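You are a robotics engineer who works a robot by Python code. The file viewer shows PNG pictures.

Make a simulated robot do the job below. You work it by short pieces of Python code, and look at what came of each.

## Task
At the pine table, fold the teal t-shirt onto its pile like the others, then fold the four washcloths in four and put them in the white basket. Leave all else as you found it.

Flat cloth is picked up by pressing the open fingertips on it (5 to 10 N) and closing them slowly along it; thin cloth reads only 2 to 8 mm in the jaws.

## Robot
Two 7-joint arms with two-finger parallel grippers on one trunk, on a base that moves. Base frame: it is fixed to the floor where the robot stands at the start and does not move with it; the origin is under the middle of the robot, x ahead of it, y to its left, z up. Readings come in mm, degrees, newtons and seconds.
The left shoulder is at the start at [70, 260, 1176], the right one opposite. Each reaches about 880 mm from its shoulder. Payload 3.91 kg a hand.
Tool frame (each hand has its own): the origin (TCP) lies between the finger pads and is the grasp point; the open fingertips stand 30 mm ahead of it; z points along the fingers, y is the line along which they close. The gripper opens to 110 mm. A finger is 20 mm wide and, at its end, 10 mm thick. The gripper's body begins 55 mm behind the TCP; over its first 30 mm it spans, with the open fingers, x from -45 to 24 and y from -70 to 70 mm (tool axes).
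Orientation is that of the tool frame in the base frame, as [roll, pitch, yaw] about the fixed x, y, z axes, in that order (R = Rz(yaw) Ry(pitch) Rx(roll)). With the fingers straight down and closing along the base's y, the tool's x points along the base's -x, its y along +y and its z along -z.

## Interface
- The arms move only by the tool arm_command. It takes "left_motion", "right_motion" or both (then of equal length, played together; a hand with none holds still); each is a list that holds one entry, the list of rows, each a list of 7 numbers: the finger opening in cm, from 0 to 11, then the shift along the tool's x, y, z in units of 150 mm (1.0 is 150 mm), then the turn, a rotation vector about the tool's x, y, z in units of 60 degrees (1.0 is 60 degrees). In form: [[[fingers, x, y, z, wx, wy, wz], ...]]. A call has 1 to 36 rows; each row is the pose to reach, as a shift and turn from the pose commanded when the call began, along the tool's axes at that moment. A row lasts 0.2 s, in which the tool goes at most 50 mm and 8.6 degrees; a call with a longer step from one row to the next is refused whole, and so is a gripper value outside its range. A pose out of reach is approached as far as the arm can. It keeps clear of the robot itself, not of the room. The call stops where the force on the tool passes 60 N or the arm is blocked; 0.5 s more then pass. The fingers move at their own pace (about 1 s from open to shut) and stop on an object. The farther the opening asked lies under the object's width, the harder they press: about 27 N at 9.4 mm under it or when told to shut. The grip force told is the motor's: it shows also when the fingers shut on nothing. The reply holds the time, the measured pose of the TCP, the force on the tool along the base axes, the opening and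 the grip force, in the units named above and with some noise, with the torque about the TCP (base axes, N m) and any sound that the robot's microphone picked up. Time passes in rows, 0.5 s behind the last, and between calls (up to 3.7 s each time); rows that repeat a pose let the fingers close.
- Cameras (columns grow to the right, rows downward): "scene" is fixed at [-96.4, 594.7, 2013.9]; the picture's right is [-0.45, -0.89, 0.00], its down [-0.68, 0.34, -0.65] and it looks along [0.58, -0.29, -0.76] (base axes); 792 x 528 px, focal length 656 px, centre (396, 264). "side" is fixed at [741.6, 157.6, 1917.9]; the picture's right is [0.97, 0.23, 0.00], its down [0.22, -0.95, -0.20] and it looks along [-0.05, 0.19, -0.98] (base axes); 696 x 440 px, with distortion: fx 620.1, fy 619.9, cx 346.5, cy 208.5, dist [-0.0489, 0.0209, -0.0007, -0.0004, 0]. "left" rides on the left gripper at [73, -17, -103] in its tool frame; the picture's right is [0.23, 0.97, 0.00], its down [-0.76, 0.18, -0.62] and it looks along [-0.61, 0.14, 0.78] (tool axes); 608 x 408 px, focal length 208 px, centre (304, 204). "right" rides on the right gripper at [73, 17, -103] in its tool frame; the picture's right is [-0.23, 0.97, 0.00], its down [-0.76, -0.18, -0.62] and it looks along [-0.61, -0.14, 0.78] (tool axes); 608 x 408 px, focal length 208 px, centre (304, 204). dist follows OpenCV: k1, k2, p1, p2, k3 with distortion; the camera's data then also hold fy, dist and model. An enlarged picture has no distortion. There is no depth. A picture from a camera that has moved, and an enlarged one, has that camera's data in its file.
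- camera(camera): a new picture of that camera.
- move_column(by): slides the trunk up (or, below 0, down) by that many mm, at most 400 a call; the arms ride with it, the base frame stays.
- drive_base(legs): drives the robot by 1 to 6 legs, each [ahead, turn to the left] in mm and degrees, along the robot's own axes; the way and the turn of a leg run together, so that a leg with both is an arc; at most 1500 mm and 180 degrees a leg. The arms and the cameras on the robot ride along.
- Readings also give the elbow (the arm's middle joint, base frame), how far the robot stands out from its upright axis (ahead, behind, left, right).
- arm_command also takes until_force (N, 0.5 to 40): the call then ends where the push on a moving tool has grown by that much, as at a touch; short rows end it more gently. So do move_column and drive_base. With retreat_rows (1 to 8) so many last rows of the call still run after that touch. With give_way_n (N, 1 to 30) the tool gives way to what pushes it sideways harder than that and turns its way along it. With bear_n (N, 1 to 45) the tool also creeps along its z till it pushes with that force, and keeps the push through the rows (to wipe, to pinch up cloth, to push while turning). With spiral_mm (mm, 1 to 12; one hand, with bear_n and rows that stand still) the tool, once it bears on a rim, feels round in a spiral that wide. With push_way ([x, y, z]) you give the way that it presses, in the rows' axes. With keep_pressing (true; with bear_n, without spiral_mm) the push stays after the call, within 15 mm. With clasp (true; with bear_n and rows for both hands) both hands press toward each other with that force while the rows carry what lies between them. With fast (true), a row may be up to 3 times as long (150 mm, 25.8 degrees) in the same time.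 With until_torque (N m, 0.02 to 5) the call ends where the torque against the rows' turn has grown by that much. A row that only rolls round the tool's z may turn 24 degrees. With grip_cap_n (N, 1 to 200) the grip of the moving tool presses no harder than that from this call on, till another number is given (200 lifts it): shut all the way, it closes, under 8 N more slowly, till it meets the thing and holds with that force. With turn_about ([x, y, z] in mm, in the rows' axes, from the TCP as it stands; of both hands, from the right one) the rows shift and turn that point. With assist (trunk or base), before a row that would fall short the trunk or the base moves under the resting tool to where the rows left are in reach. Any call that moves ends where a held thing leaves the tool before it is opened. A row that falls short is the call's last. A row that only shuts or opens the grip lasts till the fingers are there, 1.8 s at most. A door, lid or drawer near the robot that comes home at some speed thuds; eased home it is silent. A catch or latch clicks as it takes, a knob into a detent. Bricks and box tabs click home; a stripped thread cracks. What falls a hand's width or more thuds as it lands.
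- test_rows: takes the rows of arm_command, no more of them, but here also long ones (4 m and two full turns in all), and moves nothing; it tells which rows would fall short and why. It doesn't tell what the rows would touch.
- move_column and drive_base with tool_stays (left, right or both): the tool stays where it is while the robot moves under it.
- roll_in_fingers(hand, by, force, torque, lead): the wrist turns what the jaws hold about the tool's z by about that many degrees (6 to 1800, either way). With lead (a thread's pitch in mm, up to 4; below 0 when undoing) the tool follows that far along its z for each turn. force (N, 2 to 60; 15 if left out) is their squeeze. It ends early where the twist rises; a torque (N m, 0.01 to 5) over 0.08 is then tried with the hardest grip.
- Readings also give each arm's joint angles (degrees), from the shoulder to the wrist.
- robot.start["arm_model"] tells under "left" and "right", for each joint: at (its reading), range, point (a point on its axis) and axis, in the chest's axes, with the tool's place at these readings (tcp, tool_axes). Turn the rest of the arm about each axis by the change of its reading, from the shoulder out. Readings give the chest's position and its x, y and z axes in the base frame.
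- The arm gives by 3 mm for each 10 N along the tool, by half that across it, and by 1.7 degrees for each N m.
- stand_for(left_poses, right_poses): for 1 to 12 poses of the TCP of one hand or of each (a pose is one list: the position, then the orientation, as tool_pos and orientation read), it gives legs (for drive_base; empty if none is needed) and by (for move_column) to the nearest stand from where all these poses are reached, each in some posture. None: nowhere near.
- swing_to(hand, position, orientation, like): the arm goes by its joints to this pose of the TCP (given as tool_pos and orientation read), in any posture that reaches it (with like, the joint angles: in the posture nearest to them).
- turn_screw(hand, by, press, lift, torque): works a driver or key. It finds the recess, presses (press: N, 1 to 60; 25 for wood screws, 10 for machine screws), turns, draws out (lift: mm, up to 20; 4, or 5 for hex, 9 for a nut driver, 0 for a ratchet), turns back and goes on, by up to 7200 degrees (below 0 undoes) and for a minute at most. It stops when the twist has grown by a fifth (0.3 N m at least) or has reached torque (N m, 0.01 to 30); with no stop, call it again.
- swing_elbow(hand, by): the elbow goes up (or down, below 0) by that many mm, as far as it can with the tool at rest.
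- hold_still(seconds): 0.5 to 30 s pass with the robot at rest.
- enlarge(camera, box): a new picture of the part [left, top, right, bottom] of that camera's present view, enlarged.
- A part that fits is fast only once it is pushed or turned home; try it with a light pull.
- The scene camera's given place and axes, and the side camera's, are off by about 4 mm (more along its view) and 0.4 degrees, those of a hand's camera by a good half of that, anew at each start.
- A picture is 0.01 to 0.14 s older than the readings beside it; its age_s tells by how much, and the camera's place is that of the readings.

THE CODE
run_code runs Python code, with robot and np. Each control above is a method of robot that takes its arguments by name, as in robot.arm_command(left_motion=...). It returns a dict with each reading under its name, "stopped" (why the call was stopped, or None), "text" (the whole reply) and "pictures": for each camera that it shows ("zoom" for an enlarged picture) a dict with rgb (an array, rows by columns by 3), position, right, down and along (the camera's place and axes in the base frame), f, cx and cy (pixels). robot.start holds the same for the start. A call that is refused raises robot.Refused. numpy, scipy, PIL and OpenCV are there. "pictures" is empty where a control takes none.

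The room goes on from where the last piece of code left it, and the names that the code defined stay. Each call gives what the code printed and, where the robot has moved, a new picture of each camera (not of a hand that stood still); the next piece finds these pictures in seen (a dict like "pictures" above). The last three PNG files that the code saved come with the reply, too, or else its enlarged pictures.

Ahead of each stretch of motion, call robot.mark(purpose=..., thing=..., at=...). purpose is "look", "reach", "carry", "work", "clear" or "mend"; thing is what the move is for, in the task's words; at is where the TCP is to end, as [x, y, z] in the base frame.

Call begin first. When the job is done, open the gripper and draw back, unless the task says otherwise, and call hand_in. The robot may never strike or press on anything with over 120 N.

Request:
begin()

```text
The code runs in /workdir/runs/start0.
time_s: 0.0
left_tool_pos: [422.2, 393.9, 1257.0]
left_orientation: [180.0, 0.0, 180.0]
left_wrist_force: [0.0, 0.0, 0.0]
left_ft_torque: [0.0, 0.0, 0.0]
left_width: 110.1
left_grasp_force: 0.1
left_joint angles: [-14.4, 146.7, 32.1, 100.3, -82.7, 53.9, 128.3]
left_elbow: [176.0, 454.0, 1485.0]
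right_tool_pos: [456.0, 29.5, 1266.8]
right_orientation: [180.0, 0.0, 180.0]
right_wrist_force: [0.0, 0.0, 0.0]
right_ft_torque: [0.0, 0.0, 0.0]
right_width: 110.1
right_grasp_force: 0.0
right_joint angles: [158.2, -11.4, -134.9, 81.6, -27.7, 73.3, -161.0]
right_elbow: [226.0, -164.0, 1509.0]
trunk travel left (down, up): [-686.0, 254.0]
robot x, y, heading: [1.1, 1.3, -0.1]
stands out: [500.0, 280.0, 540.0, 330.0]
chest position: [0.2, 0.2, 1176.3]
chest axes: [[1.0, 0.0, -0.0001], [0.0, 1.0, -0.0002], [0.0001, 0.0002, 1.0]]
at 0 s; pictures: scene, right, left, side
```

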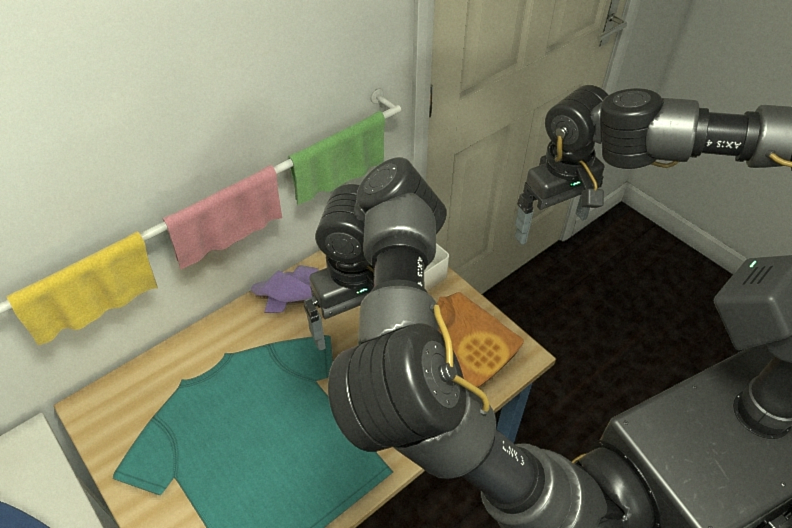

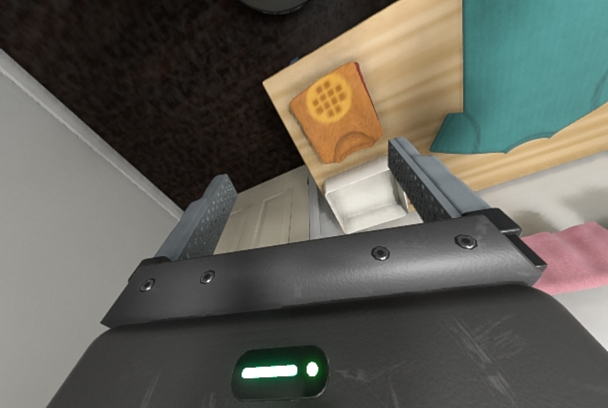

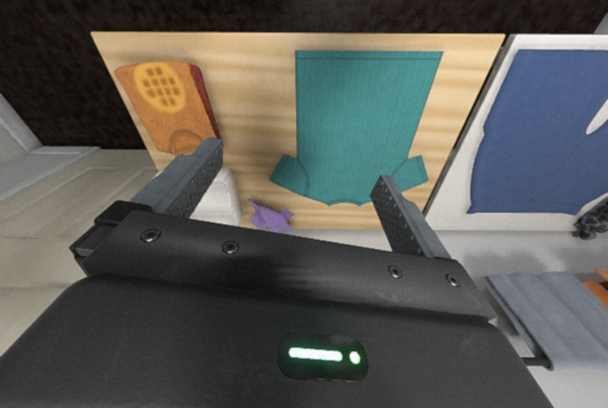

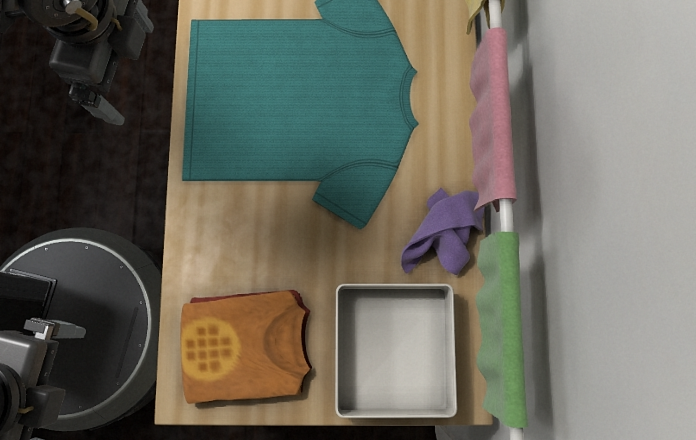

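```python
import numpy as np, cv2, json
from PIL import Image
print(robot.start.keys())
for k,v in robot.start['pictures'].items():
    print(k, {a:(b if a!='rgb' else b.shape) for a,b in v.items()})
print(json.dumps(robot.start['arm_model'],default=lambda o:np.array(o).tolist()))
z1=robot.enlarge(camera='side',box=[160,260,340,420])
z2=robot.enlarge(camera='scene',box=[400,230,570,400])
z3=robot.enlarge(camera='left',box=[80,20,260,200])
print(z1['text'])
print({a:(b if a!='rgb' else b.shape) for a,b in z1['pictures']['zoom'].items()})
```

```text
dict_keys(['stopped', 'text', 'time_s', 'left_tool_pos', 'left_orientation', 'left_wrist_force', 'left_ft_torque', 'left_width', 'left_grasp_force', 'left_joint angles', 'left_elbow', 'right_tool_pos', 'right_orientation', 'right_wrist_force', 'right_ft_torque', 'right_width', 'right_grasp_force', 'right_joint angles', 'right_elbow', 'trunk travel left (down, up)', 'robot x, y, heading', 'stands out', 'chest position', 'chest axes', 'pictures', 'arm_model'])
scene {'position': array([ -96.4,  594.7, 2013.9]), 'right': array([-0.4503, -0.8929,  0.    ]), 'down': array([-0.6767,  0.3413, -0.6524]), 'along': array([ 0.5825, -0.2938, -0.7579]), 'f': 656.4, 'cx': 396.0, 'cy': 264.0, 'age_s': 0.026, 'rgb': (528, 792, 3)}
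right {'position': array([ 384.3,   46. , 1369.9]), 'right': array([2.276e-01, 9.737e-01, 8.000e-04]), 'down': array([ 0.7595, -0.1781,  0.6257]), 'along': array([ 0.6094, -0.1418, -0.7801]), 'f': 207.7, 'cx': 304.0, 'cy': 204.0, 'age_s': 0.049, 'rgb': (408, 608, 3)}
left {'position': array([ 348.4,  376.9, 1360.1]), 'right': array([-2.261e-01,  9.741e-01,  2.000e-04]), 'down': array([0.7593, 0.1761, 0.6264]), 'along': array([ 0.6102,  0.1418, -0.7795]), 'f': 207.7, 'cx': 304.0, 'cy': 204.0, 'age_s': 0.031, 'rgb': (408, 608, 3)}
side {'position': array([ 741.6,  157.6, 1917.9]), 'right': array([0.9734, 0.2291, 0.    ]), 'down': array([ 0.2245, -0.9539, -0.1992]), 'along': array([-0.0456,  0.1939, -0.98  ]), 'f': 620.1, 'cx': 346.5, 'cy': 208.5, 'fy': 619.9, 'dist': array([-0.0489,  0.0209, -0.0007, -0.0004,  0.    ]), 'model': 'radial', 'age_s': 0.04, 'rgb': (440, 696, 3)}
{"left": {"at": [-14.4, 146.69, 32.1, 100.33, -82.73, 53.94, 128.34], "range": [[-66.0, 170.0], [-23.0, 147.0], [-147.0, 147.0], [2.0, 144.0], [-84.0, 84.0], [-115.0, 115.0], [-172.0, 172.0]], "point": [[69.8, 187.6, 0.1], [69.8, 259.9, 0.1], [93.4, 322.2, 92.0], [176.2, 453.9, 308.7], [382.7, 343.9, 316.6], [421.7, 393.1, 271.0], [421.7, 393.2, 216.0]], "axis": [[0.0, -1.0, -0.0002], [0.9686, 0.0, -0.2486], [-0.2078, -0.549, -0.8096], [0.3991, 0.7081, -0.5826], [-0.3645, -0.4605, -0.8094], [-0.7841, 0.6207, 0.0], [-0.001, -0.0013, 1.0]], "slides": [false, false, false, false, false, false, false], "tcp": [421.9, 393.4, 81.0], "tool_axes": [[-1.0, 0.0005, -0.001], [0.0005, 1.0, 0.0013], [0.001, 0.0013, -1.0]]}, "right": {"at": [158.22, -11.37, -134.87, 81.63, -27.74, 73.26, -161.02], "range": [[-66.0, 170.0], [-23.0, 147.0], [-147.0, 147.0], [2.0, 144.0], [-84.0, 84.0], [-115.0, 115.0], [-172.0, 172.0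]], "point": [[69.8, -188.0, 0.0], [69.8, -260.4, 0.0], [111.1, -238.0, 103.4], [226.2, -164.3, 332.4], [385.4, 4.8, 303.0], [455.6, 29.0, 280.7], [455.6, 29.0, 225.7]], "axis": [[0.0, -1.0, -0.0002], [0.9286, 0.0001, -0.371], [0.3637, 0.197, 0.9104], [-0.7097, 0.6917, 0.1339], [0.272, 0.0937, 0.9577], [-0.3256, 0.9455, 0.0], [0.0003, 0.0, -1.0]], "slides": [false, false, false, false, false, false, false], "tcp": [455.7, 29.0, 90.7], "tool_axes": [[-1.0, -0.0004, -0.0003], [-0.0004, 1.0, 0.0], [0.0003, 0.0, -1.0]]}}
2.72 times; it has an f, cx and cy of its own
{'position': array([ 741.6,  157.6, 1917.9]), 'right': array([0.9734, 0.2291, 0.    ]), 'down': array([ 0.2245, -0.9539, -0.1992]), 'along': array([-0.0456,  0.1939, -0.98  ]), 'f': 1684.4, 'cx': 612.4, 'cy': -140.0, 'age_s': 0.04, 'rgb': (441, 696, 3)}
at 0 s; pictures: 002_zoom.png, 003_zoom.png, 004_zoom.png
```

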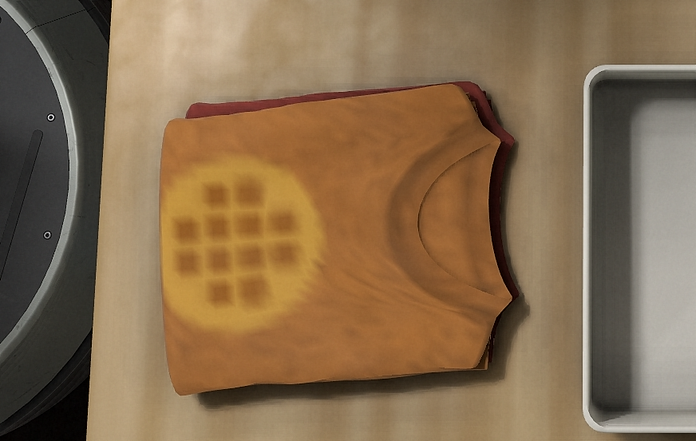

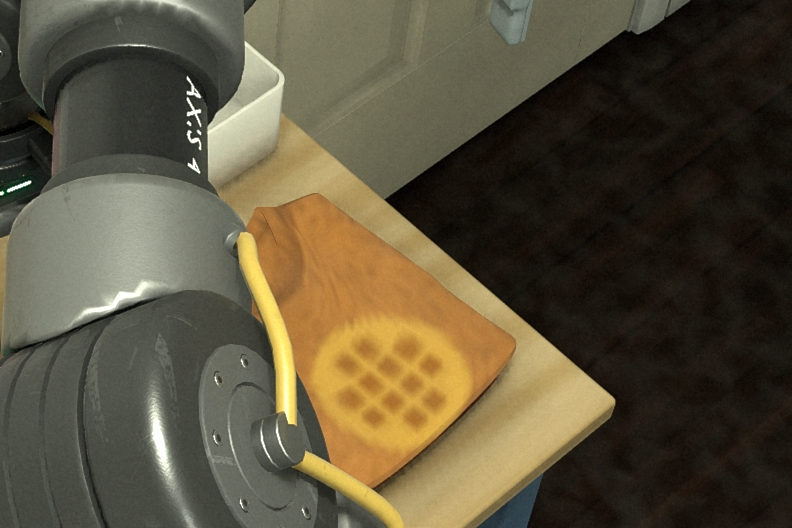

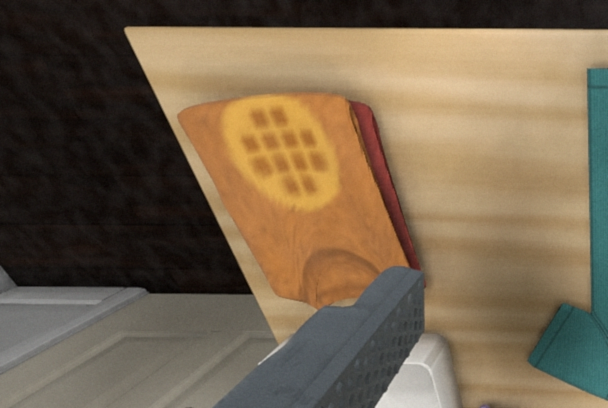

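```python
from scipy.spatial.transform import Rotation as Rot
from scipy.optimize import least_squares
def ray(p,u,v):
    if 'dist' in p and p.get('dist') is not None:
        K=np.array([[p['f'],0,p['cx']],[0,p.get('fy',p['f']),p['cy']],[0,0,1.]])
        xy=cv2.undistortPoints(np.array([[[u,v]]],float),K,np.array(p['dist']))[0,0]
    else: xy=[(u-p['cx'])/p['f'],(v-p['cy'])/p['f']]
    d=p['along']+xy[0]*p['right']+xy[1]*p['down']
    return np.array(p['position'],float),d/np.linalg.norm(d)
def proj(p,X):
    X=np.asarray(X,float); d=X-p['position']
    z=d@p['along']; x=d@p['right']/z; y=d@p['down']/z
    if 'dist' in p and p.get('dist') is not None:
        k1,k2,p1,p2,k3=p['dist']; r2=x*x+y*y; s=1+k1*r2+k2*r2*r2+k3*r2**3
        x,y=x*s+2*p1*x*y+p2*(r2+2*x*x), y*s+p1*(r2+2*y*y)+2*p2*x*y
    u=p['cx']+p['f']*x; v=p['cy']+p.get('fy',p['f'])*y
    u=np.where(z>0,u,-1e4)
    return np.stack([u,v],-1)
def onz(p,u,v,z):
    o,d=ray(p,u,v); return o+d*(z-o[2])/d[2]
def tri(*obs):
    A=np.zeros((3,3));b=np.zeros(3);R=[]
    for p,u,v in obs:
        o,d=ray(p,u,v);M=np.eye(3)-np.outer(d,d);A+=M;b+=M@o;R.append((o,M))
    X=np.linalg.solve(A,b)
    return X.round(1),[round(float(np.linalg.norm(M@(X-o))),1) for o,M in R]
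P0=robot.start['pictures']
sc,sd,lf,rt=P0['scene'],P0['side'],P0['left'],P0['right']
print('table corner near right',tri((sc,555,359),(sd,155,424),(lf,91,32),(rt,262,82)))
print('hem right',tri((sc,393,472),(sd,182,180),(lf,296,51)))
print('hem left',tri((sd,191,19),(lf,443,52)))
print('collar right',tri((sc,226,354),(sd,419,125),(lf,329,205),(rt,507,153)))
print('collar left',tri((sc,182,380),(sd,417,70),(lf,360,206),(rt,551,137)))
print('sleeve r top',tri((sd,362,229),(lf,269,179),(rt,430,151)))
print('table far left',tri((sc,55,405),(lf,424,215)))
print('pile near right',tri((z2['pictures']['zoom'],516,342),(z1['pictures']['zoom'],178,394),(z3['pictures']['zoom'],178,116)))
def save(img,name): Image.fromarray(np.asarray(img).astype(np.uint8)).save(name)
for i,(c,b) in enumerate([('scene',[0,200,200,360]),('scene',[150,140,350,320]),('scene',[270,70,430,220])]):
    globals()['zs%d'%i]=robot.enlarge(camera=c,box=b)['pictures']['zoom']
```

```text
table corner near right (array([446.3, -74.2, 776.4]), [2.3, 1.5, 2.0, 1.6])
hem right (array([375. , 364.2, 786.6]), [0.7, 0.6, 1.3])
hem left (array([304.5, 677.9, 802.2]), [1.2, 1.2])
collar right (array([783.9, 572.1, 787.8]), [2.4, 2.9, 3.9, 4.9])
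collar left (array([758.2, 677. , 792. ]), [2.0, 2.8, 1.6, 1.0])
sleeve r top (array([724.5, 349.6, 788.6]), [1.3, 3.7, 2.6])
table far left (array([759.4, 911.7, 820.5]), [28.9, 28.9])
pile near right (array([502.4, -20.3, 814.6]), [0.6, 1.0, 1.0])
at 0 s; pictures: 005_zoom.png, 006_zoom.png, 007_zoom.png
```

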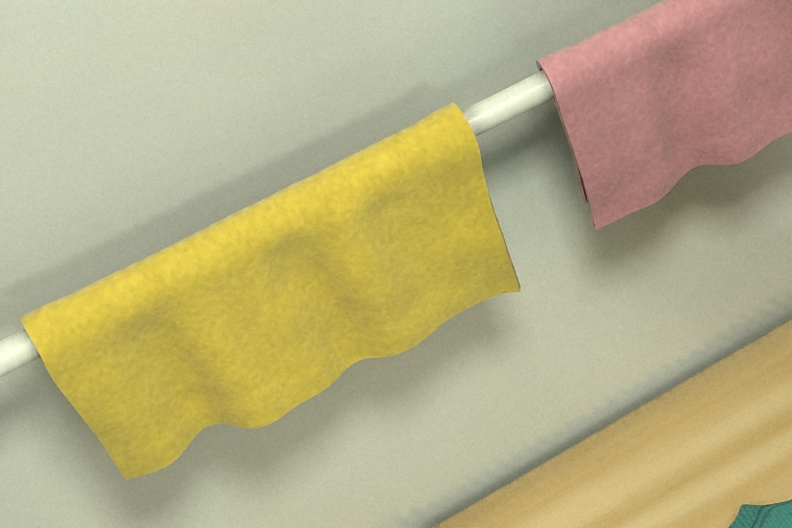

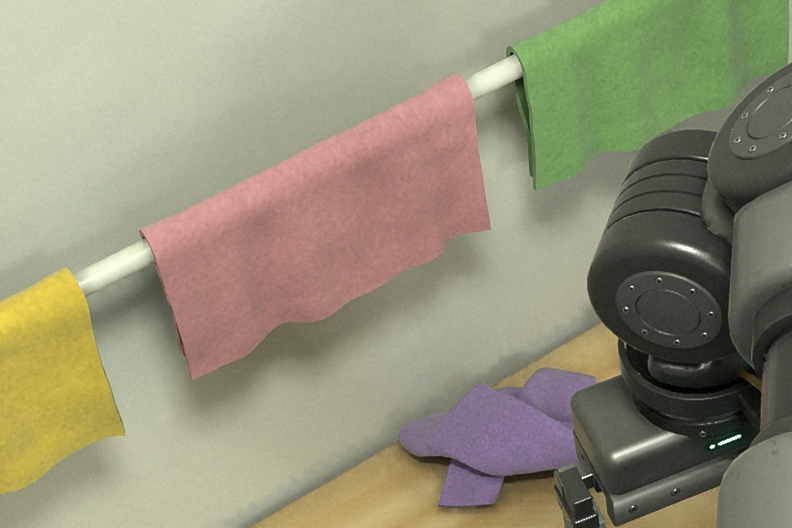

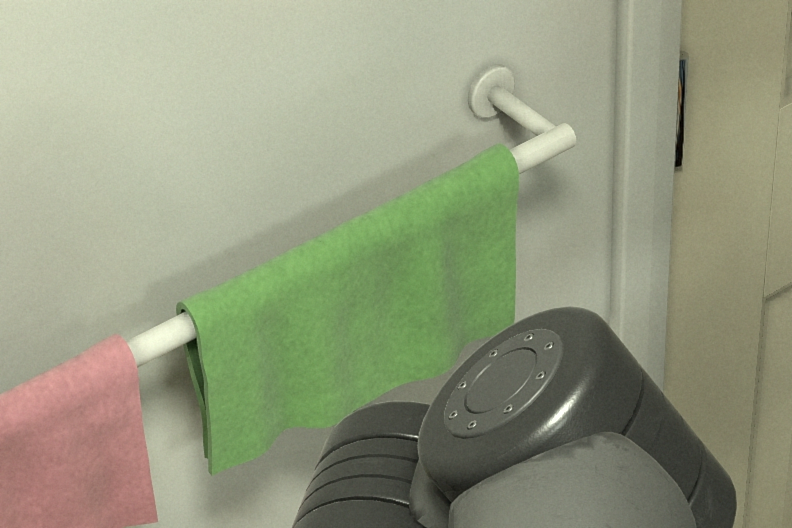

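```python
ZT=781.
a=onz(lf,91,32,ZT);b=onz(lf,504,34,ZT);print(a,b,np.degrees(np.arctan2(-(b-a)[0],(b-a)[1])))
a=onz(sd,155,424,ZT);b=onz(sd,179,0,ZT);print(a,b,np.degrees(np.arctan2(-(b-a)[0],(b-a)[1])))
a=onz(sc,555,359,ZT);b=onz(sc,352,527,ZT);print(a,b,np.degrees(np.arctan2(-(b-a)[0],(b-a)[1])))
TH=np.radians(13.2)
U=np.array([np.cos(TH),np.sin(TH),0]);V=np.array([-np.sin(TH),np.cos(TH),0]);Z=np.array([0,0,1.])
RT=np.stack([U,V,Z],1)
def W(u,v=None,z=None):
    p=np.array(u,float) if v is None else np.array([u,v,z],float)
    return p@RT.T
def T(X): return np.asarray(X,float)@RT
def ortho(p,z,u0=350,u1=1120,v0=-230,v1=1000,s=1.0,grid=50):
    # image: columns = -v (right), rows = -u (wall up)
    vs=np.arange(v1,v0,-1/s);us=np.arange(u1,u0,-1/s)
    vv,uu=np.meshgrid(vs,us)
    X=np.stack([uu,vv,np.full_like(uu,z)],-1)@RT.T
    q=proj(p,X).astype(np.float32)
    im=cv2.remap(np.ascontiguousarray(p['rgb']),q[...,0],q[...,1],cv2.INTER_CUBIC)
    if grid:
        ov=im.copy()
        for v in range(int(np.ceil(v0/grid))*grid,int(v1),grid):
            c=int(round((v1-v)*s));cv2.line(ov,(c,0),(c,im.shape[0]),(255,255,255),1)
        for u in range(int(np.ceil(u0/grid))*grid,int(u1),grid):
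            r=int(round((u1-u)*s));cv2.line(ov,(0,r),(im.shape[1],r),(255,255,255),1)
        im=cv2.addWeighted(ov,.25,im,.75,0)
        for v in range(int(np.ceil(v0/grid))*grid,int(v1),grid):
            c=int(round((v1-v)*s));cv2.putText(im,str(v),(c-12,12),0,.38,(255,0,0),1)
        for u in range(int(np.ceil(u0/grid))*grid,int(u1),grid):
            r=int(round((u1-u)*s));cv2.putText(im,str(u),(2,r+4),0,.38,(255,0,0),1)
    return im
save(ortho(sd,ZT+3),'a.png');save(ortho(sc,ZT+3),'b.png');save(ortho(lf,ZT+3),'c.png')
```

```text
[443.52230368 -70.43016887 781.        ] [245.76014462 796.27490039 781.        ] 12.853522470649994
[448.93293264 -72.66501084 781.        ] [259.93043267 724.2196444  781.        ] 13.34268435837406
[446.74776734 -71.69978405 781.        ] [316.72604723 477.13321043 781.        ] 13.32798686088539
at 0 s; pictures: a.png, b.png, c.png
```

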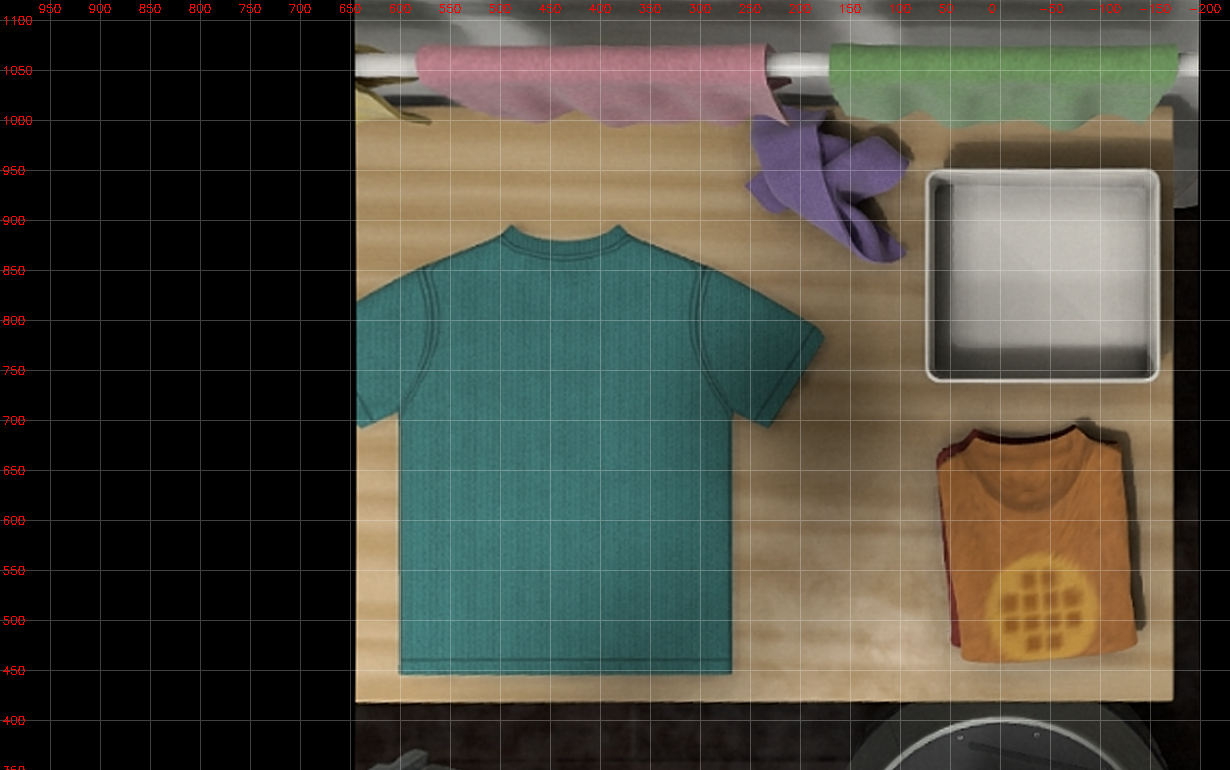

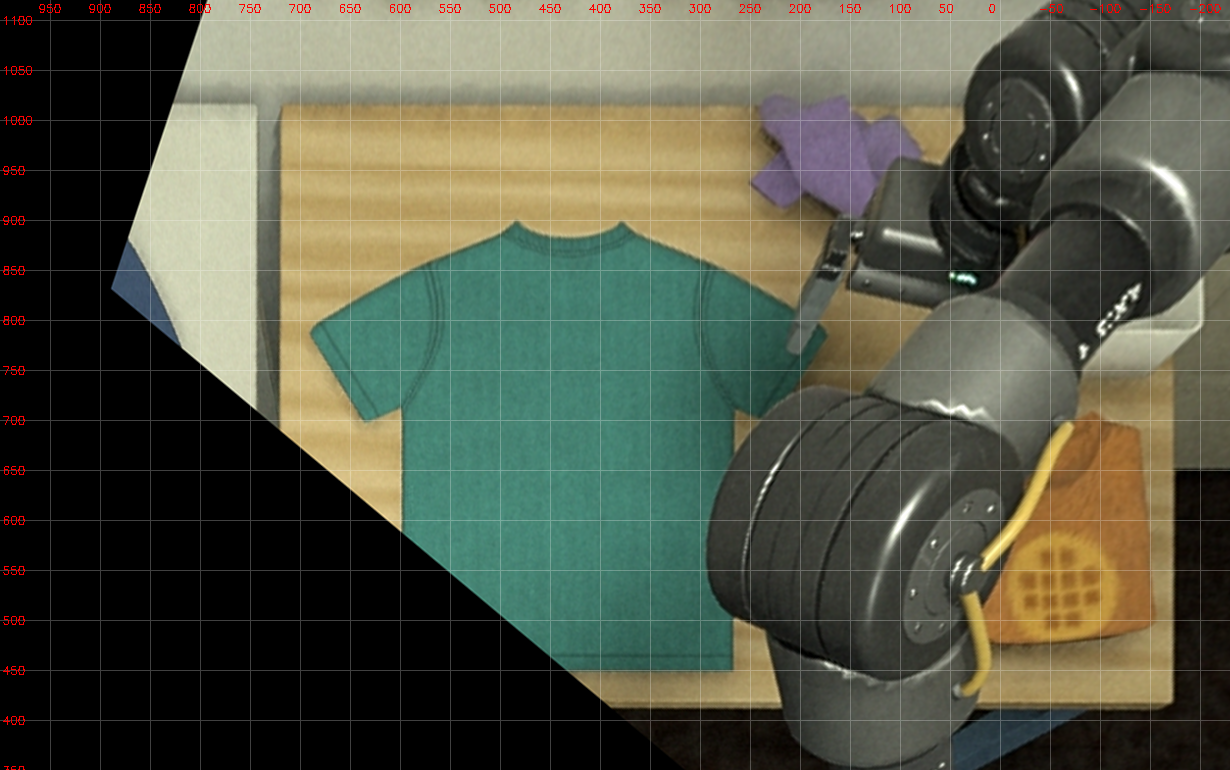

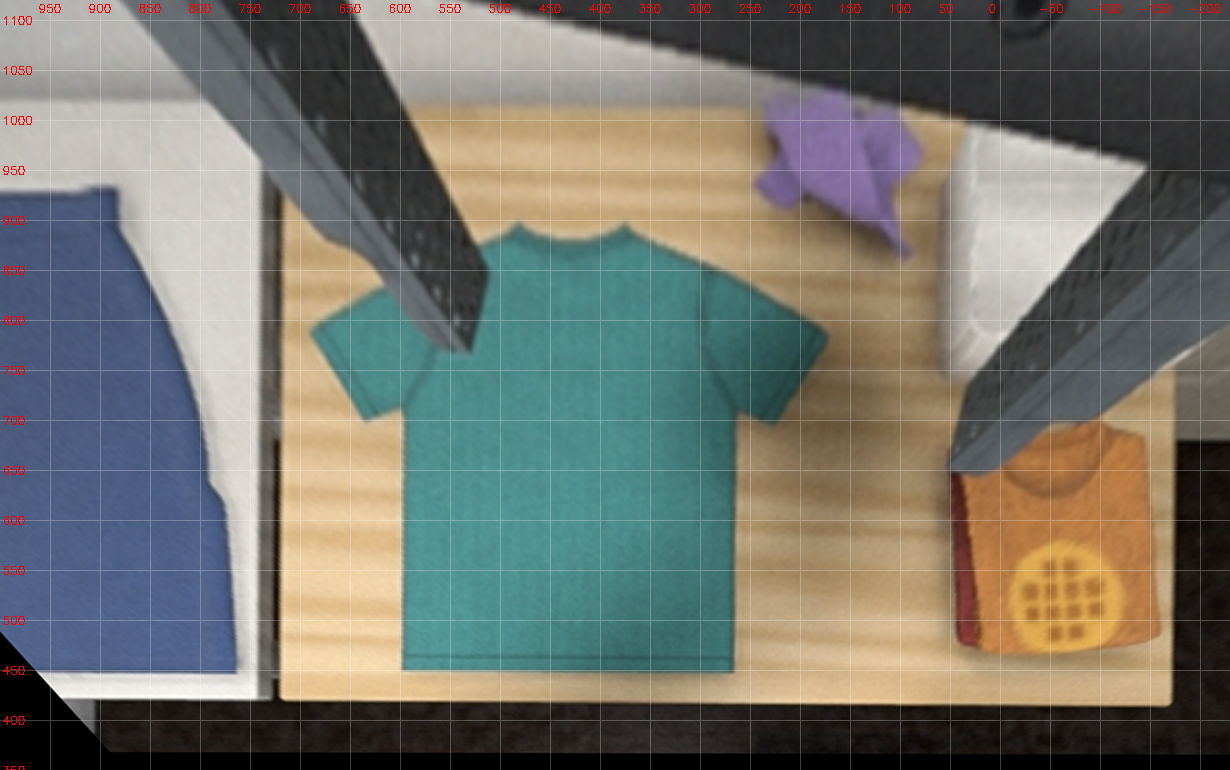

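```python
for i,(c,b) in enumerate([('side',[440,0,580,130]),('side',[390,160,560,290]),('side',[430,310,580,440])]):
    globals()['zd%d'%i]=robot.enlarge(camera=c,box=b)['pictures']['zoom']
```

```text
at 0 s; pictures: 008_zoom.png, 009_zoom.png, 010_zoom.png
```

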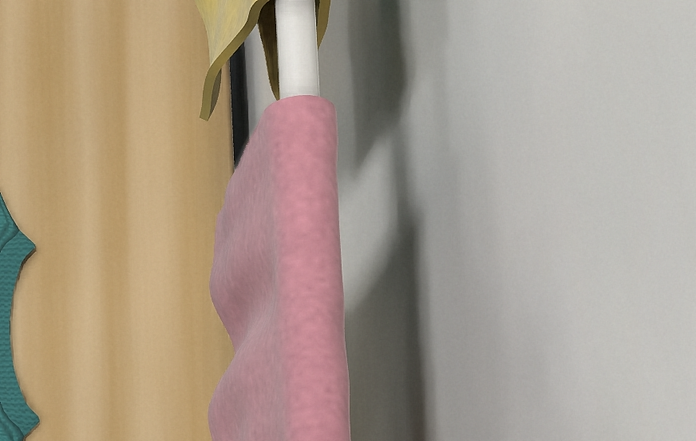

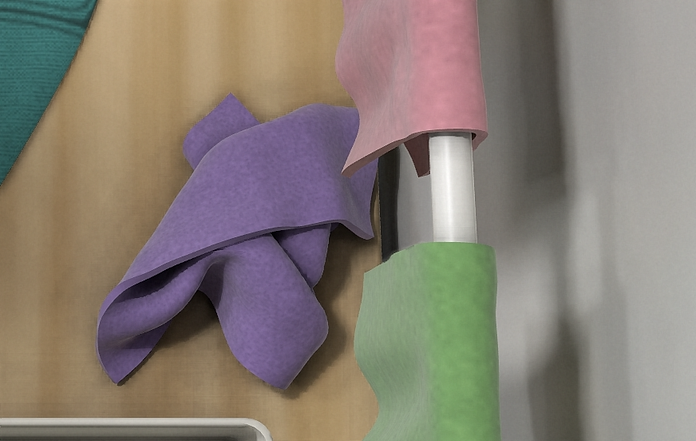

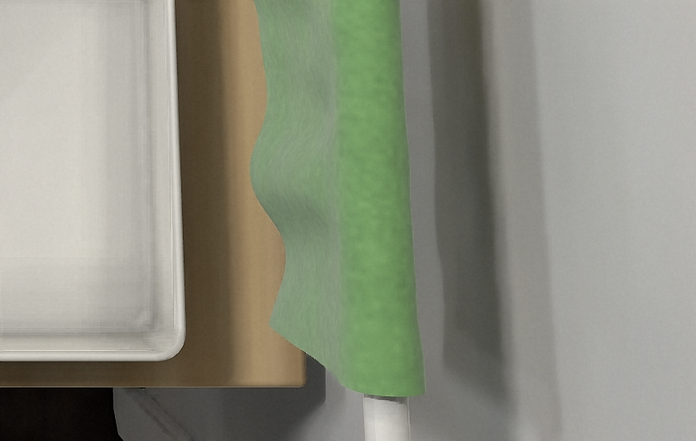

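```python
def tt(name,*o):
    X,e=tri(*o);print(name,T(X).round(0),e);return T(X)
tt('pink front bottom right',(zs1,490,229),(zd1,342,176))
tt('green front bottom left',(zs1,536,189),(zd1,364,272))
tt('yellow front bottom right',(zs1,125,435),(zd0,205,120))
tt('pink top right',(zs1,455,73),(zd1,455,130))
tt('green top left',(zs1,515,45),(zd1,455,243))
tt('pink top left',(zs1,145,229),(zd0,302,96))
tt('green top right',(zs2,501,144),(zd2,390,396))
tt('pink front bottom left',(zs1,192,379),(zd0,232,178))
tt('purple corner left',(zs1,439,506),(zd1,232,94))
zz=z2['pictures']['zoom']
tt('basket corner near right',(zz,283,80),(sd,337,415))
for nm,(u,v) in dict(ytl=(24,317),ytr=(452,102)).items(): print(nm,T(onz(zs0,u,v,1150)))
def onu(p,a,b,u):
    o,d=ray(p,a,b);o=T(o);d=T(d);return o+d*(u-o[0])/d[0]
for nm,(a,b) in dict(ytl=(24,317),ytr=(452,102),ybl=(128,479),ybr=(520,291)).items(): print(nm,onu(zs0,a,b,960))
print('rose',onu(zs2,490,93,1020),onu(zs2,490,93,1040),'end',onu(zs2,570,135,960))
for u,v in [(0,276),(100,231),(160,320),(100,415)]: print('base',T(onz(sd,u,v,250)),T(onz(sd,u,v,350)))
```

```text
pink front bottom right [ 944.  159. 1030.] [0.5, 0.5]
green front bottom left [ 949.  115. 1038.] [1.2, 1.2]
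yellow front bottom right [ 948.  446. 1019.] [1.1, 1.1]
pink top right [ 961.  153. 1160.] [1.8, 1.8]
green top left [ 957.  108. 1164.] [0.3, 0.3]
pink top left [ 957.  383. 1164.] [0.3, 0.3]
green top right [ 960. -124. 1160.] [0.8, 0.8]
pink front bottom left [ 949.  398. 1044.] [8.7, 8.7]
purple corner left [934. 253. 787.] [1.6, 1.6]
basket corner near right [ 742. -146.  862.] [0.2, 0.2]
ytl [ 973.93670925  665.13059796 1150.        ]
ytr [ 974.65637838  432.8320065  1150.        ]
ytl [ 960.          664.1716129  1162.91851864]
ytr [ 960.          435.47456623 1163.57512754]
ybl [ 960.          669.74096907 1024.05133217]
ybr [ 960.          442.74697693 1005.55341113]
rose [1020.         -162.46393126 1147.04367891] [1040.         -178.07585676 1129.31751176] end [ 960.         -178.27477883 1140.99570456]
base [-184.82189877  134.4568      250.        ] [-128.29476224  125.44152509  350.        ]
base [ 81.61684314 259.36524763 250.        ] [122.1694763 242.8610077 350.       ]
base [261.53533797  19.52498482 250.        ] [291.30084391  17.40051963 350.        ]
base [ 117.53879198 -225.72242781  250.        ] [ 155.93770196 -213.14292918  350.        ]
at 0 s; pictures: none, as the robot has not moved
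```

```python
ze0=robot.enlarge(camera='scene',box=[270,145,330,215])['pictures']['zoom']
ze1=robot.enlarge(camera='scene',box=[135,205,215,295])['pictures']['zoom']
ze2=robot.enlarge(camera='right',box=[480,170,608,310])['pictures']['zoom']
```

```text
at 0 s; pictures: 011_zoom.png, 012_zoom.png, 013_zoom.png
```

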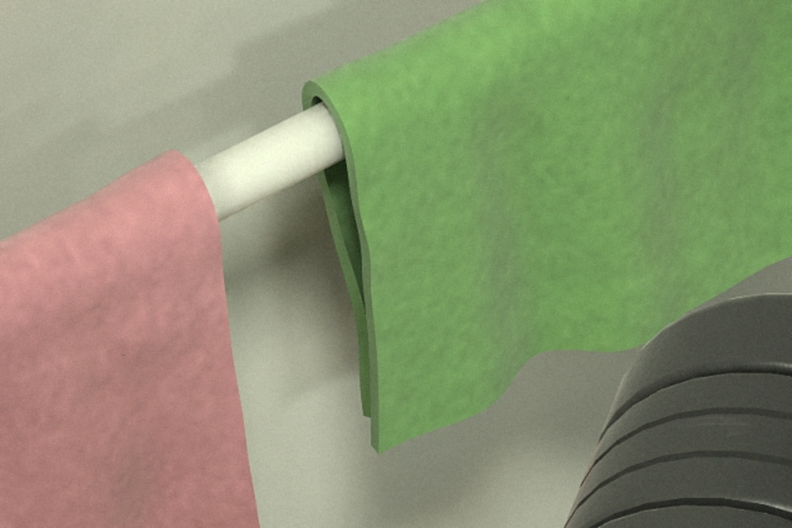

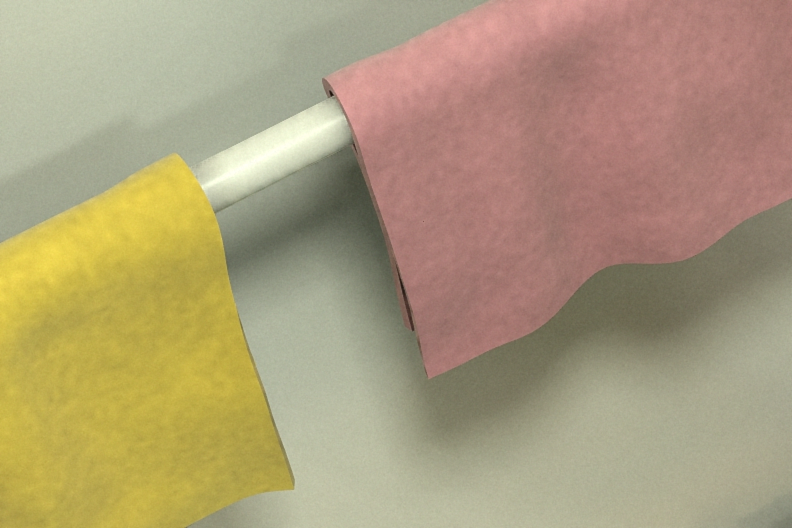

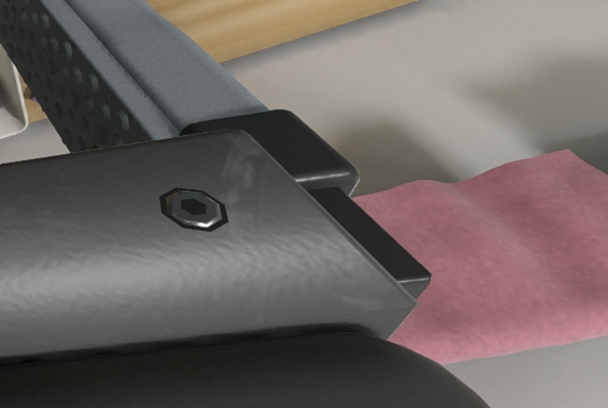

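```python
def onv(p,a,b,v):
    o,d=ray(p,a,b);o=T(o);d=T(d);return o+d*(v-o[1])/d[1]
tt('green fbl',(ze0,379,452),(zd1,364,272))
for u in (955,960,965,970):print('green back bl',onu(ze0,368,416,u).round(0),'pink back bl',onu(ze1,412,330,u).round(0),'pink back br',onu(zd1,420,177,u).round(0))
tt('pink fbl',(ze1,428,379),(ze2,568,149))
for u in (950,960,970): print('yellow back',onu(zd0,276,100,u).round(0))
AM=robot.start['arm_model']
def fk(hand,q,full=False):
    m=AM[hand];R=np.eye(3);t=np.zeros(3);pts=[];axs=[]
    for i in range(7):
        p=R@np.array(m['point'][i])+t;a=R@np.array(m['axis'][i]);pts.append(p);axs.append(a)
        Ri=Rot.from_rotvec(a/np.linalg.norm(a)*np.radians(q[i]-m['at'][i])).as_matrix()
        t=Ri@(t-p)+p;R=Ri@R
    tcp=R@np.array(m['tcp'])+t;Rt=R@np.array(m['tool_axes']).T
    return (tcp,Rt,np.array(pts),np.array(axs)) if full else (tcp,Rt)
for h in ('left','right'):
    tcp,Rt,pts,axs=fk(h,AM[h]['at'],True);print(h,np.linalg.norm(np.diff(np.vstack([pts,tcp]),axis=0),axis=1))
    tcp,Rt,pts,axs=fk(h,[0]*7,True);print(pts.round(0),axs.round(2),tcp.round(0),Rt.round(2))
```

```text
green fbl [ 949.  115. 1037.] [1.3, 1.3]
green back bl [ 955.  112. 1045.] pink back bl [ 955.  389. 1051.] pink back br [ 955.  141. 1122.]
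green back bl [ 960.  110. 1039.] pink back bl [ 960.  388. 1046.] pink back br [ 960.  145. 1102.]
green back bl [ 965.  107. 1034.] pink back bl [ 965.  387. 1040.] pink back br [ 965.  149. 1082.]
green back bl [ 970.  104. 1029.] pink back bl [ 970.  386. 1035.] pink back br [ 970.  153. 1061.]
pink fbl [ 950.  391. 1036.] [2.4, 2.4]
yellow back [ 950.  387. 1151.]
yellow back [ 960.  408. 1111.]
yellow back [ 970.  429. 1071.]
left [ 72.3        113.50709229 266.75760533 234.10395127  77.59510294
  55.00009091 135.0002963 ]
[[  70.  188.    0.]
 [  70.  260.    0.]
 [  70.  260. -113.]
 [ 101.  260. -378.]
 [  70.  260. -610.]
 [  70.  260. -688.]
 [  70.  260. -743.]] [[ 0. -1. -0.]
 [ 1. -0.  0.]
 [-0. -0.  1.]
 [-0. -1. -0.]
 [ 1. -0.  0.]
 [-0. -1. -0.]
 [-0. -0.  1.]] [  70.  260. -878.] [[-1.  0.  0.]
 [ 0.  1.  0.]
 [-0.  0. -1.]]
right [ 72.4        113.5738086  266.68464523 234.10213583  77.53044563
  55.         135.00003704]
[[  70. -188.    0.]
 [  70. -260.   -0.]
 [  70. -260. -114.]
 [ 101. -260. -378.]
 [  70. -260. -611.]
 [  70. -260. -688.]
 [  70. -260. -743.]] [[ 0. -1. -0.]
 [-1.  0. -0.]
 [ 0.  0. -1.]
 [ 0. -1. -0.]
 [-1. -0.  0.]
 [ 0. -1. -0.]
 [ 0.  0. -1.]] [  70. -260. -878.] [[-1. -0.  0.]
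 [-0.  1.  0.]
 [-0.  0. -1.]]
at 0 s; pictures: none, as the robot has not moved
```

```python
from scipy.interpolate import PchipInterpolator, CubicSpline
from scipy.spatial.transform import Slerp, RotationSpline
for z in (1240,1280): print([onz(sc,a,b,z).round(0) for a,b in [(612,419),(690,527),(760,345)]])
ST=dict(robot.start)
def upd(r):
    for k,v in r.items():
        if k!='pictures' and v is not None: ST[k]=v
    return r
R0=np.diag([-1.,1,-1])
def ori(yaw=0,lu=0,lv=0):
    "tool down, rolled by yaw about the vertical; the hand then leans toward +u by lu and toward +v by lv (table axes)"
    return Rot.from_rotvec(np.radians([-lv,lu,0])).as_matrix()@Rot.from_euler('z',yaw,degrees=True).as_matrix()@R0
def cur(h):
    R=RT.T@Rot.from_euler('xyz',ST[h+'_orientation'],degrees=True).as_matrix()
    return T(ST[h+'_tool_pos']),R
def tip(h):
    p,R=cur(h);return p+30*R[:,2]
def torows(h,poses,start=None):
    "poses: (tip position, R, opening mm) in table axes"
    p0,Rc=start if start is not None else cur(h);rows=[]
    for t,R,w in poses:
        p=np.asarray(t,float)-30*R[:,2]
        rows.append([float(np.clip(w/10,0,11))]+list(Rc.T@(p-p0)/150)+list(Rot.from_matrix(Rc.T@R).as_rotvec(degrees=True)/60))
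    return [[[float(x) for x in r] for r in rows]]
def wpose(t,R):
    return list(W(np.asarray(t,float)-30*R[:,2]))+list(Rot.from_matrix(RT@R).as_euler('xyz',degrees=True))
zt=ZT
L=[wpose([785,650,zt],ori()),wpose([785,400,zt+20],ori(0,0,-30)),wpose([460,300,zt],ori()),wpose([959,640,1150],ori(-90,-30,0)),wpose([959,80,1150],ori(-90,-30,0))]
Rr=[wpose([460,570,zt],ori()),wpose([785,215,zt],ori()),wpose([845,-40,zt],ori()),wpose([959,460,1150],ori(90,-30,0)),wpose([959,-100,1150],ori(90,-30,0))]
r=robot.stand_for(left_poses=L,right_poses=Rr);print(r)
r=robot.stand_for(left_poses=L[:3],right_poses=Rr[:3]);print(r)
```

```text
[array([ 137.,  164., 1240.]), array([ -13.,  172., 1240.]), array([ 134.,  -95., 1240.])]
[array([ 125.,  187., 1280.]), array([ -17.,  194., 1280.]), array([ 122.,  -59., 1280.])]
{'stopped': None, 'text': 'legs: None\nby: None', 'legs': None, 'by': None, 'pictures': {}}
{'stopped': None, 'text': 'legs: None\nby: None', 'legs': None, 'by': None, 'pictures': {}}
at 0 s; pictures: scene, side
```

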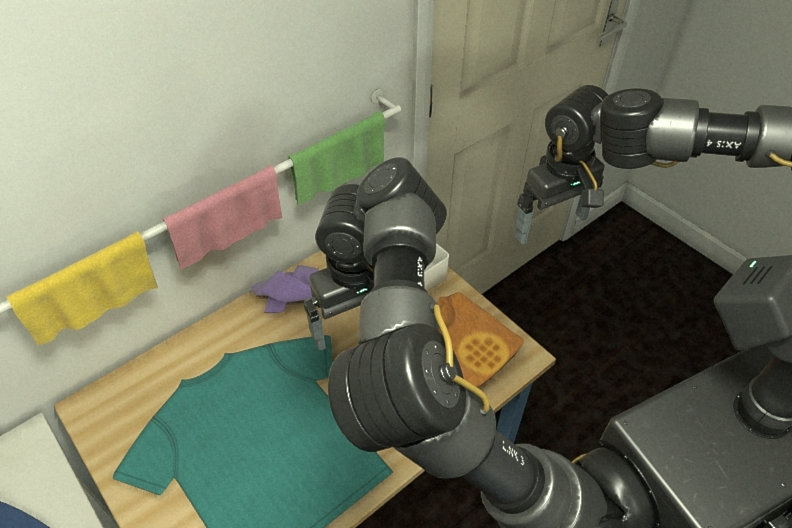

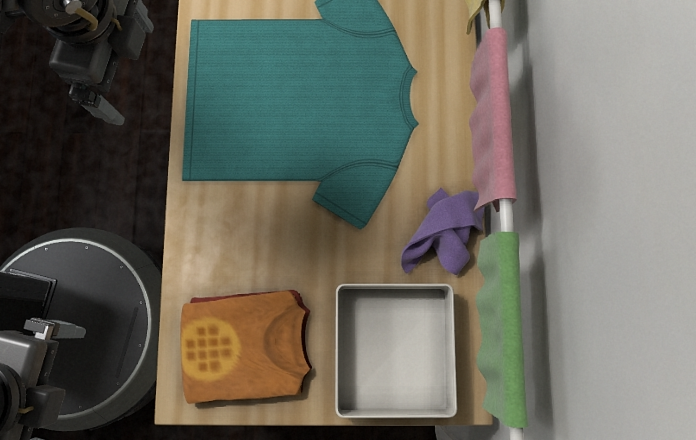

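```python
ZP={}
for h in ('left','right'):
    tcp,Rt,pts,axs=fk(h,[0]*7,True);ZP[h]=(tcp,Rt,pts,axs/np.linalg.norm(axs,axis=1)[:,None])
LIM=np.array(AM['left']['range'])
def rv(a,t):
    c,s=np.cos(t),np.sin(t);K=np.array([[0,-a[2],a[1]],[a[2],0,-a[0]],[-a[1],a[0],0]]);return np.eye(3)+s*K+(1-c)*K@K
def fk2(h,q):
    tcp,Rt,P,A=ZP[h];R=np.eye(3);t=np.zeros(3);pts=np.zeros((7,3));axs=np.zeros((7,3))
    for i in range(7):
        p=R@P[i]+t;a=R@A[i];pts[i]=p;axs[i]=a;Ri=rv(a,np.radians(q[i]));t=Ri@(t-p)+p;R=Ri@R
    return R@tcp+t,R@Rt,pts,axs
def ik(h,p,R,q0,it=60,center=0.0):
    q=np.array(q0,float);mid=LIM.mean(1);hr=(LIM[:,1]-LIM[:,0])/2
    for k in range(it):
        t,Rt,pts,axs=fk2(h,q)
        e=np.r_[p-t,200*Rot.from_matrix(R@Rt.T).as_rotvec()]
        if np.linalg.norm(e)<0.5 and (center==0 or k>12): break
        J=np.vstack([np.cross(axs,t-pts).T,200*axs.T])
        Wt=np.ones(7)
        for _ in range(2):
            Jw=J*Wt;Ji=Wt[:,None]*Jw.T@np.linalg.inv(Jw@Jw.T+100*np.eye(6))
            dq=np.degrees(Ji@e)
            if center and k<12:
                x=(q-mid)/hr;g=-center*np.sign(x)*np.abs(x)**7*10
                dq+=(np.eye(7)-np.linalg.pinv(J)@J)@g
            bad=((q<=LIM[:,0]+1.01)&(dq<0))|((q>=LIM[:,1]-1.01)&(dq>0))
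            if not bad.any():break
            Wt[bad]=0
        dq*=min(1,20/(np.abs(dq).max()+1e-9));q=np.clip(q+dq,LIM[:,0]+1,LIM[:,1]-1)
    return q,np.linalg.norm(e),pts
rng=np.random.default_rng(0)
def sols(h,t,R,stand,n=12):
    "stand=(u,v,chest z,heading)"
    Rh=Rot.from_euler('z',stand[3] if len(stand)>3 else 0,degrees=True).as_matrix()
    p=Rh.T@(np.array(t,float)-30*R[:,2]-np.array(stand[:3]));Rr=Rh.T@R;out=[]
    for i in range(n):
        q0=[ST[h+'_joint angles'],[40,60,30,70,0,0,0],[90,90,0,60,0,0,0]][i] if i<3 else rng.uniform(LIM[:,0],LIM[:,1])
        q,e,pts=ik(h,p,Rr,q0,center=1)
        if e<1.5: out.append((round(float(np.minimum(q-LIM[:,0],LIM[:,1]-q).min())),q.round(0).tolist(),(Rh@pts[3]+stand[:3]).round(0).tolist()))
    return sorted(out,reverse=True)
for stand in [(170,330,1176),(170,330,1276),(170,330,1076)]:
    print(stand)
    for h,t,R in [('left',[785,650,zt],ori()),('left',[785,400,zt+20],ori(0,0,-30)),('left',[460,300,zt],ori()),('left',[470,500,zt],ori(-90)),('right',[460,570,zt],ori()),('right',[785,215,zt],ori()),('right',[845,-40,zt],ori()),('left',[959,640,1150],ori(90,-30,0))]:
        s=sols(h,t,R,stand,8);print('  ',h,t,len(s),s[:2])
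```

```text
(170, 330, 1176)
   left [785, 650, 781.0] 1 [(9, [95.0, -14.0, 127.0, 71.0, 57.0, 16.0, -150.0], [614.0, 524.0, 1189.0])]
   left [785, 400, 801.0] 3 [(1, [60.0, -22.0, -61.0, 25.0, 63.0, -113.0, -21.0], [542.0, 423.0, 1017.0]), (1, [60.0, -22.0, -61.0, 25.0, 63.0, -113.0, -21.0], [541.0, 423.0, 1017.0])]
   left [460, 300, 781.0] 0 []
   left [470, 500, 781.0] 1 [(3, [104.0, 4.0, -144.0, 140.0, -40.0, -26.0, 117.0], [614.0, 595.0, 1243.0])]
   right [460, 570, 781.0] 0 []
   right [785, 215, 781.0] 1 [(1, [39.0, -13.0, -1.0, 72.0, -23.0, -114.0, 30.0], [498.0, 153.0, 911.0])]
   right [845, -40, 781.0] 2 [(15, [89.0, 18.0, -132.0, 37.0, -61.0, 31.0, 118.0], [607.0, -24.0, 1148.0]), (11, [50.0, 8.0, 15.0, 52.0, -28.0, -104.0, 12.0], [547.0, 10.0, 961.0])]
   left [959, 640, 1150] 4 [(13, [117.0, 13.0, -118.0, 32.0, -71.0, 22.0, -156.0], [580.0, 648.0, 1334.0]), (12, [117.0, -4.0, 118.0, 32.0, 72.0, 22.0, -32.0], [584.0, 593.0, 1336.0])]
(170, 330, 1276)
   left [785, 650, 781.0] 3 [(21, [76.0, 24.0, -109.0, 52.0, -63.0, 5.0, 121.0], [585.0, 718.0, 1181.0]), (17, [74.0, 24.0, -101.0, 50.0, -67.0, 0.0, 117.0], [581.0, 719.0, 1170.0])]
   left [785, 400, 801.0] 3 [(5, [52.0, -18.0, -43.0, 27.0, -0.0, -97.0, 36.0], [534.0, 453.0, 1079.0]), (1, [54.0, -22.0, -44.0, 19.0, 22.0, -93.0, 17.0], [529.0, 428.0, 1091.0])]
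   left [460, 300, 781.0] 4 [(6, [81.0, -17.0, -127.0, 105.0, -58.0, -17.0, -149.0], [586.0, 455.0, 1201.0]), (1, [5.0, -4.0, -55.0, 108.0, 4.0, -114.0, 51.0], [288.0, 540.0, 903.0])]
   left [470, 500, 781.0] 0 []
   right [460, 570, 781.0] 0 []
   right [785, 215, 781.0] 4 [(15, [82.0, -2.0, -132.0, 50.0, -51.0, 18.0, 151.0], [611.0, 104.0, 1203.0]), (15, [38.0, -8.0, -5.0, 56.0, -32.0, -96.0, 41.0], [496.0, 127.0, 1002.0])]
   right [845, -40, 781.0] 5 [(31, [50.0, 10.0, 6.0, 33.0, -19.0, -84.0, 7.0], [546.0, -2.0, 1063.0]), (30, [50.0, 9.0, 7.0, 35.0, -12.0, -85.0, 1.0], [544.0, 5.0, 1058.0])]
   left [959, 640, 1150] 3 [(22, [114.0, 21.0, -125.0, 55.0, -55.0, 15.0, -139.0], [579.0, 700.0, 1408.0]), (6, [99.0, 22.0, -77.0, 41.0, -78.0, -16.0, -165.0], [596.0, 704.0, 1342.0])]
(170, 330, 1076)
   left [785, 650, 781.0] 1 [(5, [98.0, -18.0, 108.0, 72.0, 78.0, 12.0, -144.0], [606.0, 500.0, 1119.0])]
   left [785, 400, 801.0] 0 []
   left [460, 300, 781.0] 0 []
   left [470, 500, 781.0] 0 []
   right [460, 570, 781.0] 0 []
   right [785, 215, 781.0] 0 []
   right [845, -40, 781.0] 0 []
   left [959, 640, 1150] 3 [(11, [98.0, 3.0, -7.0, 34.0, 34.0, -104.0, 57.0], [610.0, 603.0, 1160.0]), (9, [95.0, 4.0, 3.0, 41.0, -4.0, -106.0, 89.0], [613.0, 618.0, 1139.0])]
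at 0 s; pictures: none, as the robot has not moved
```

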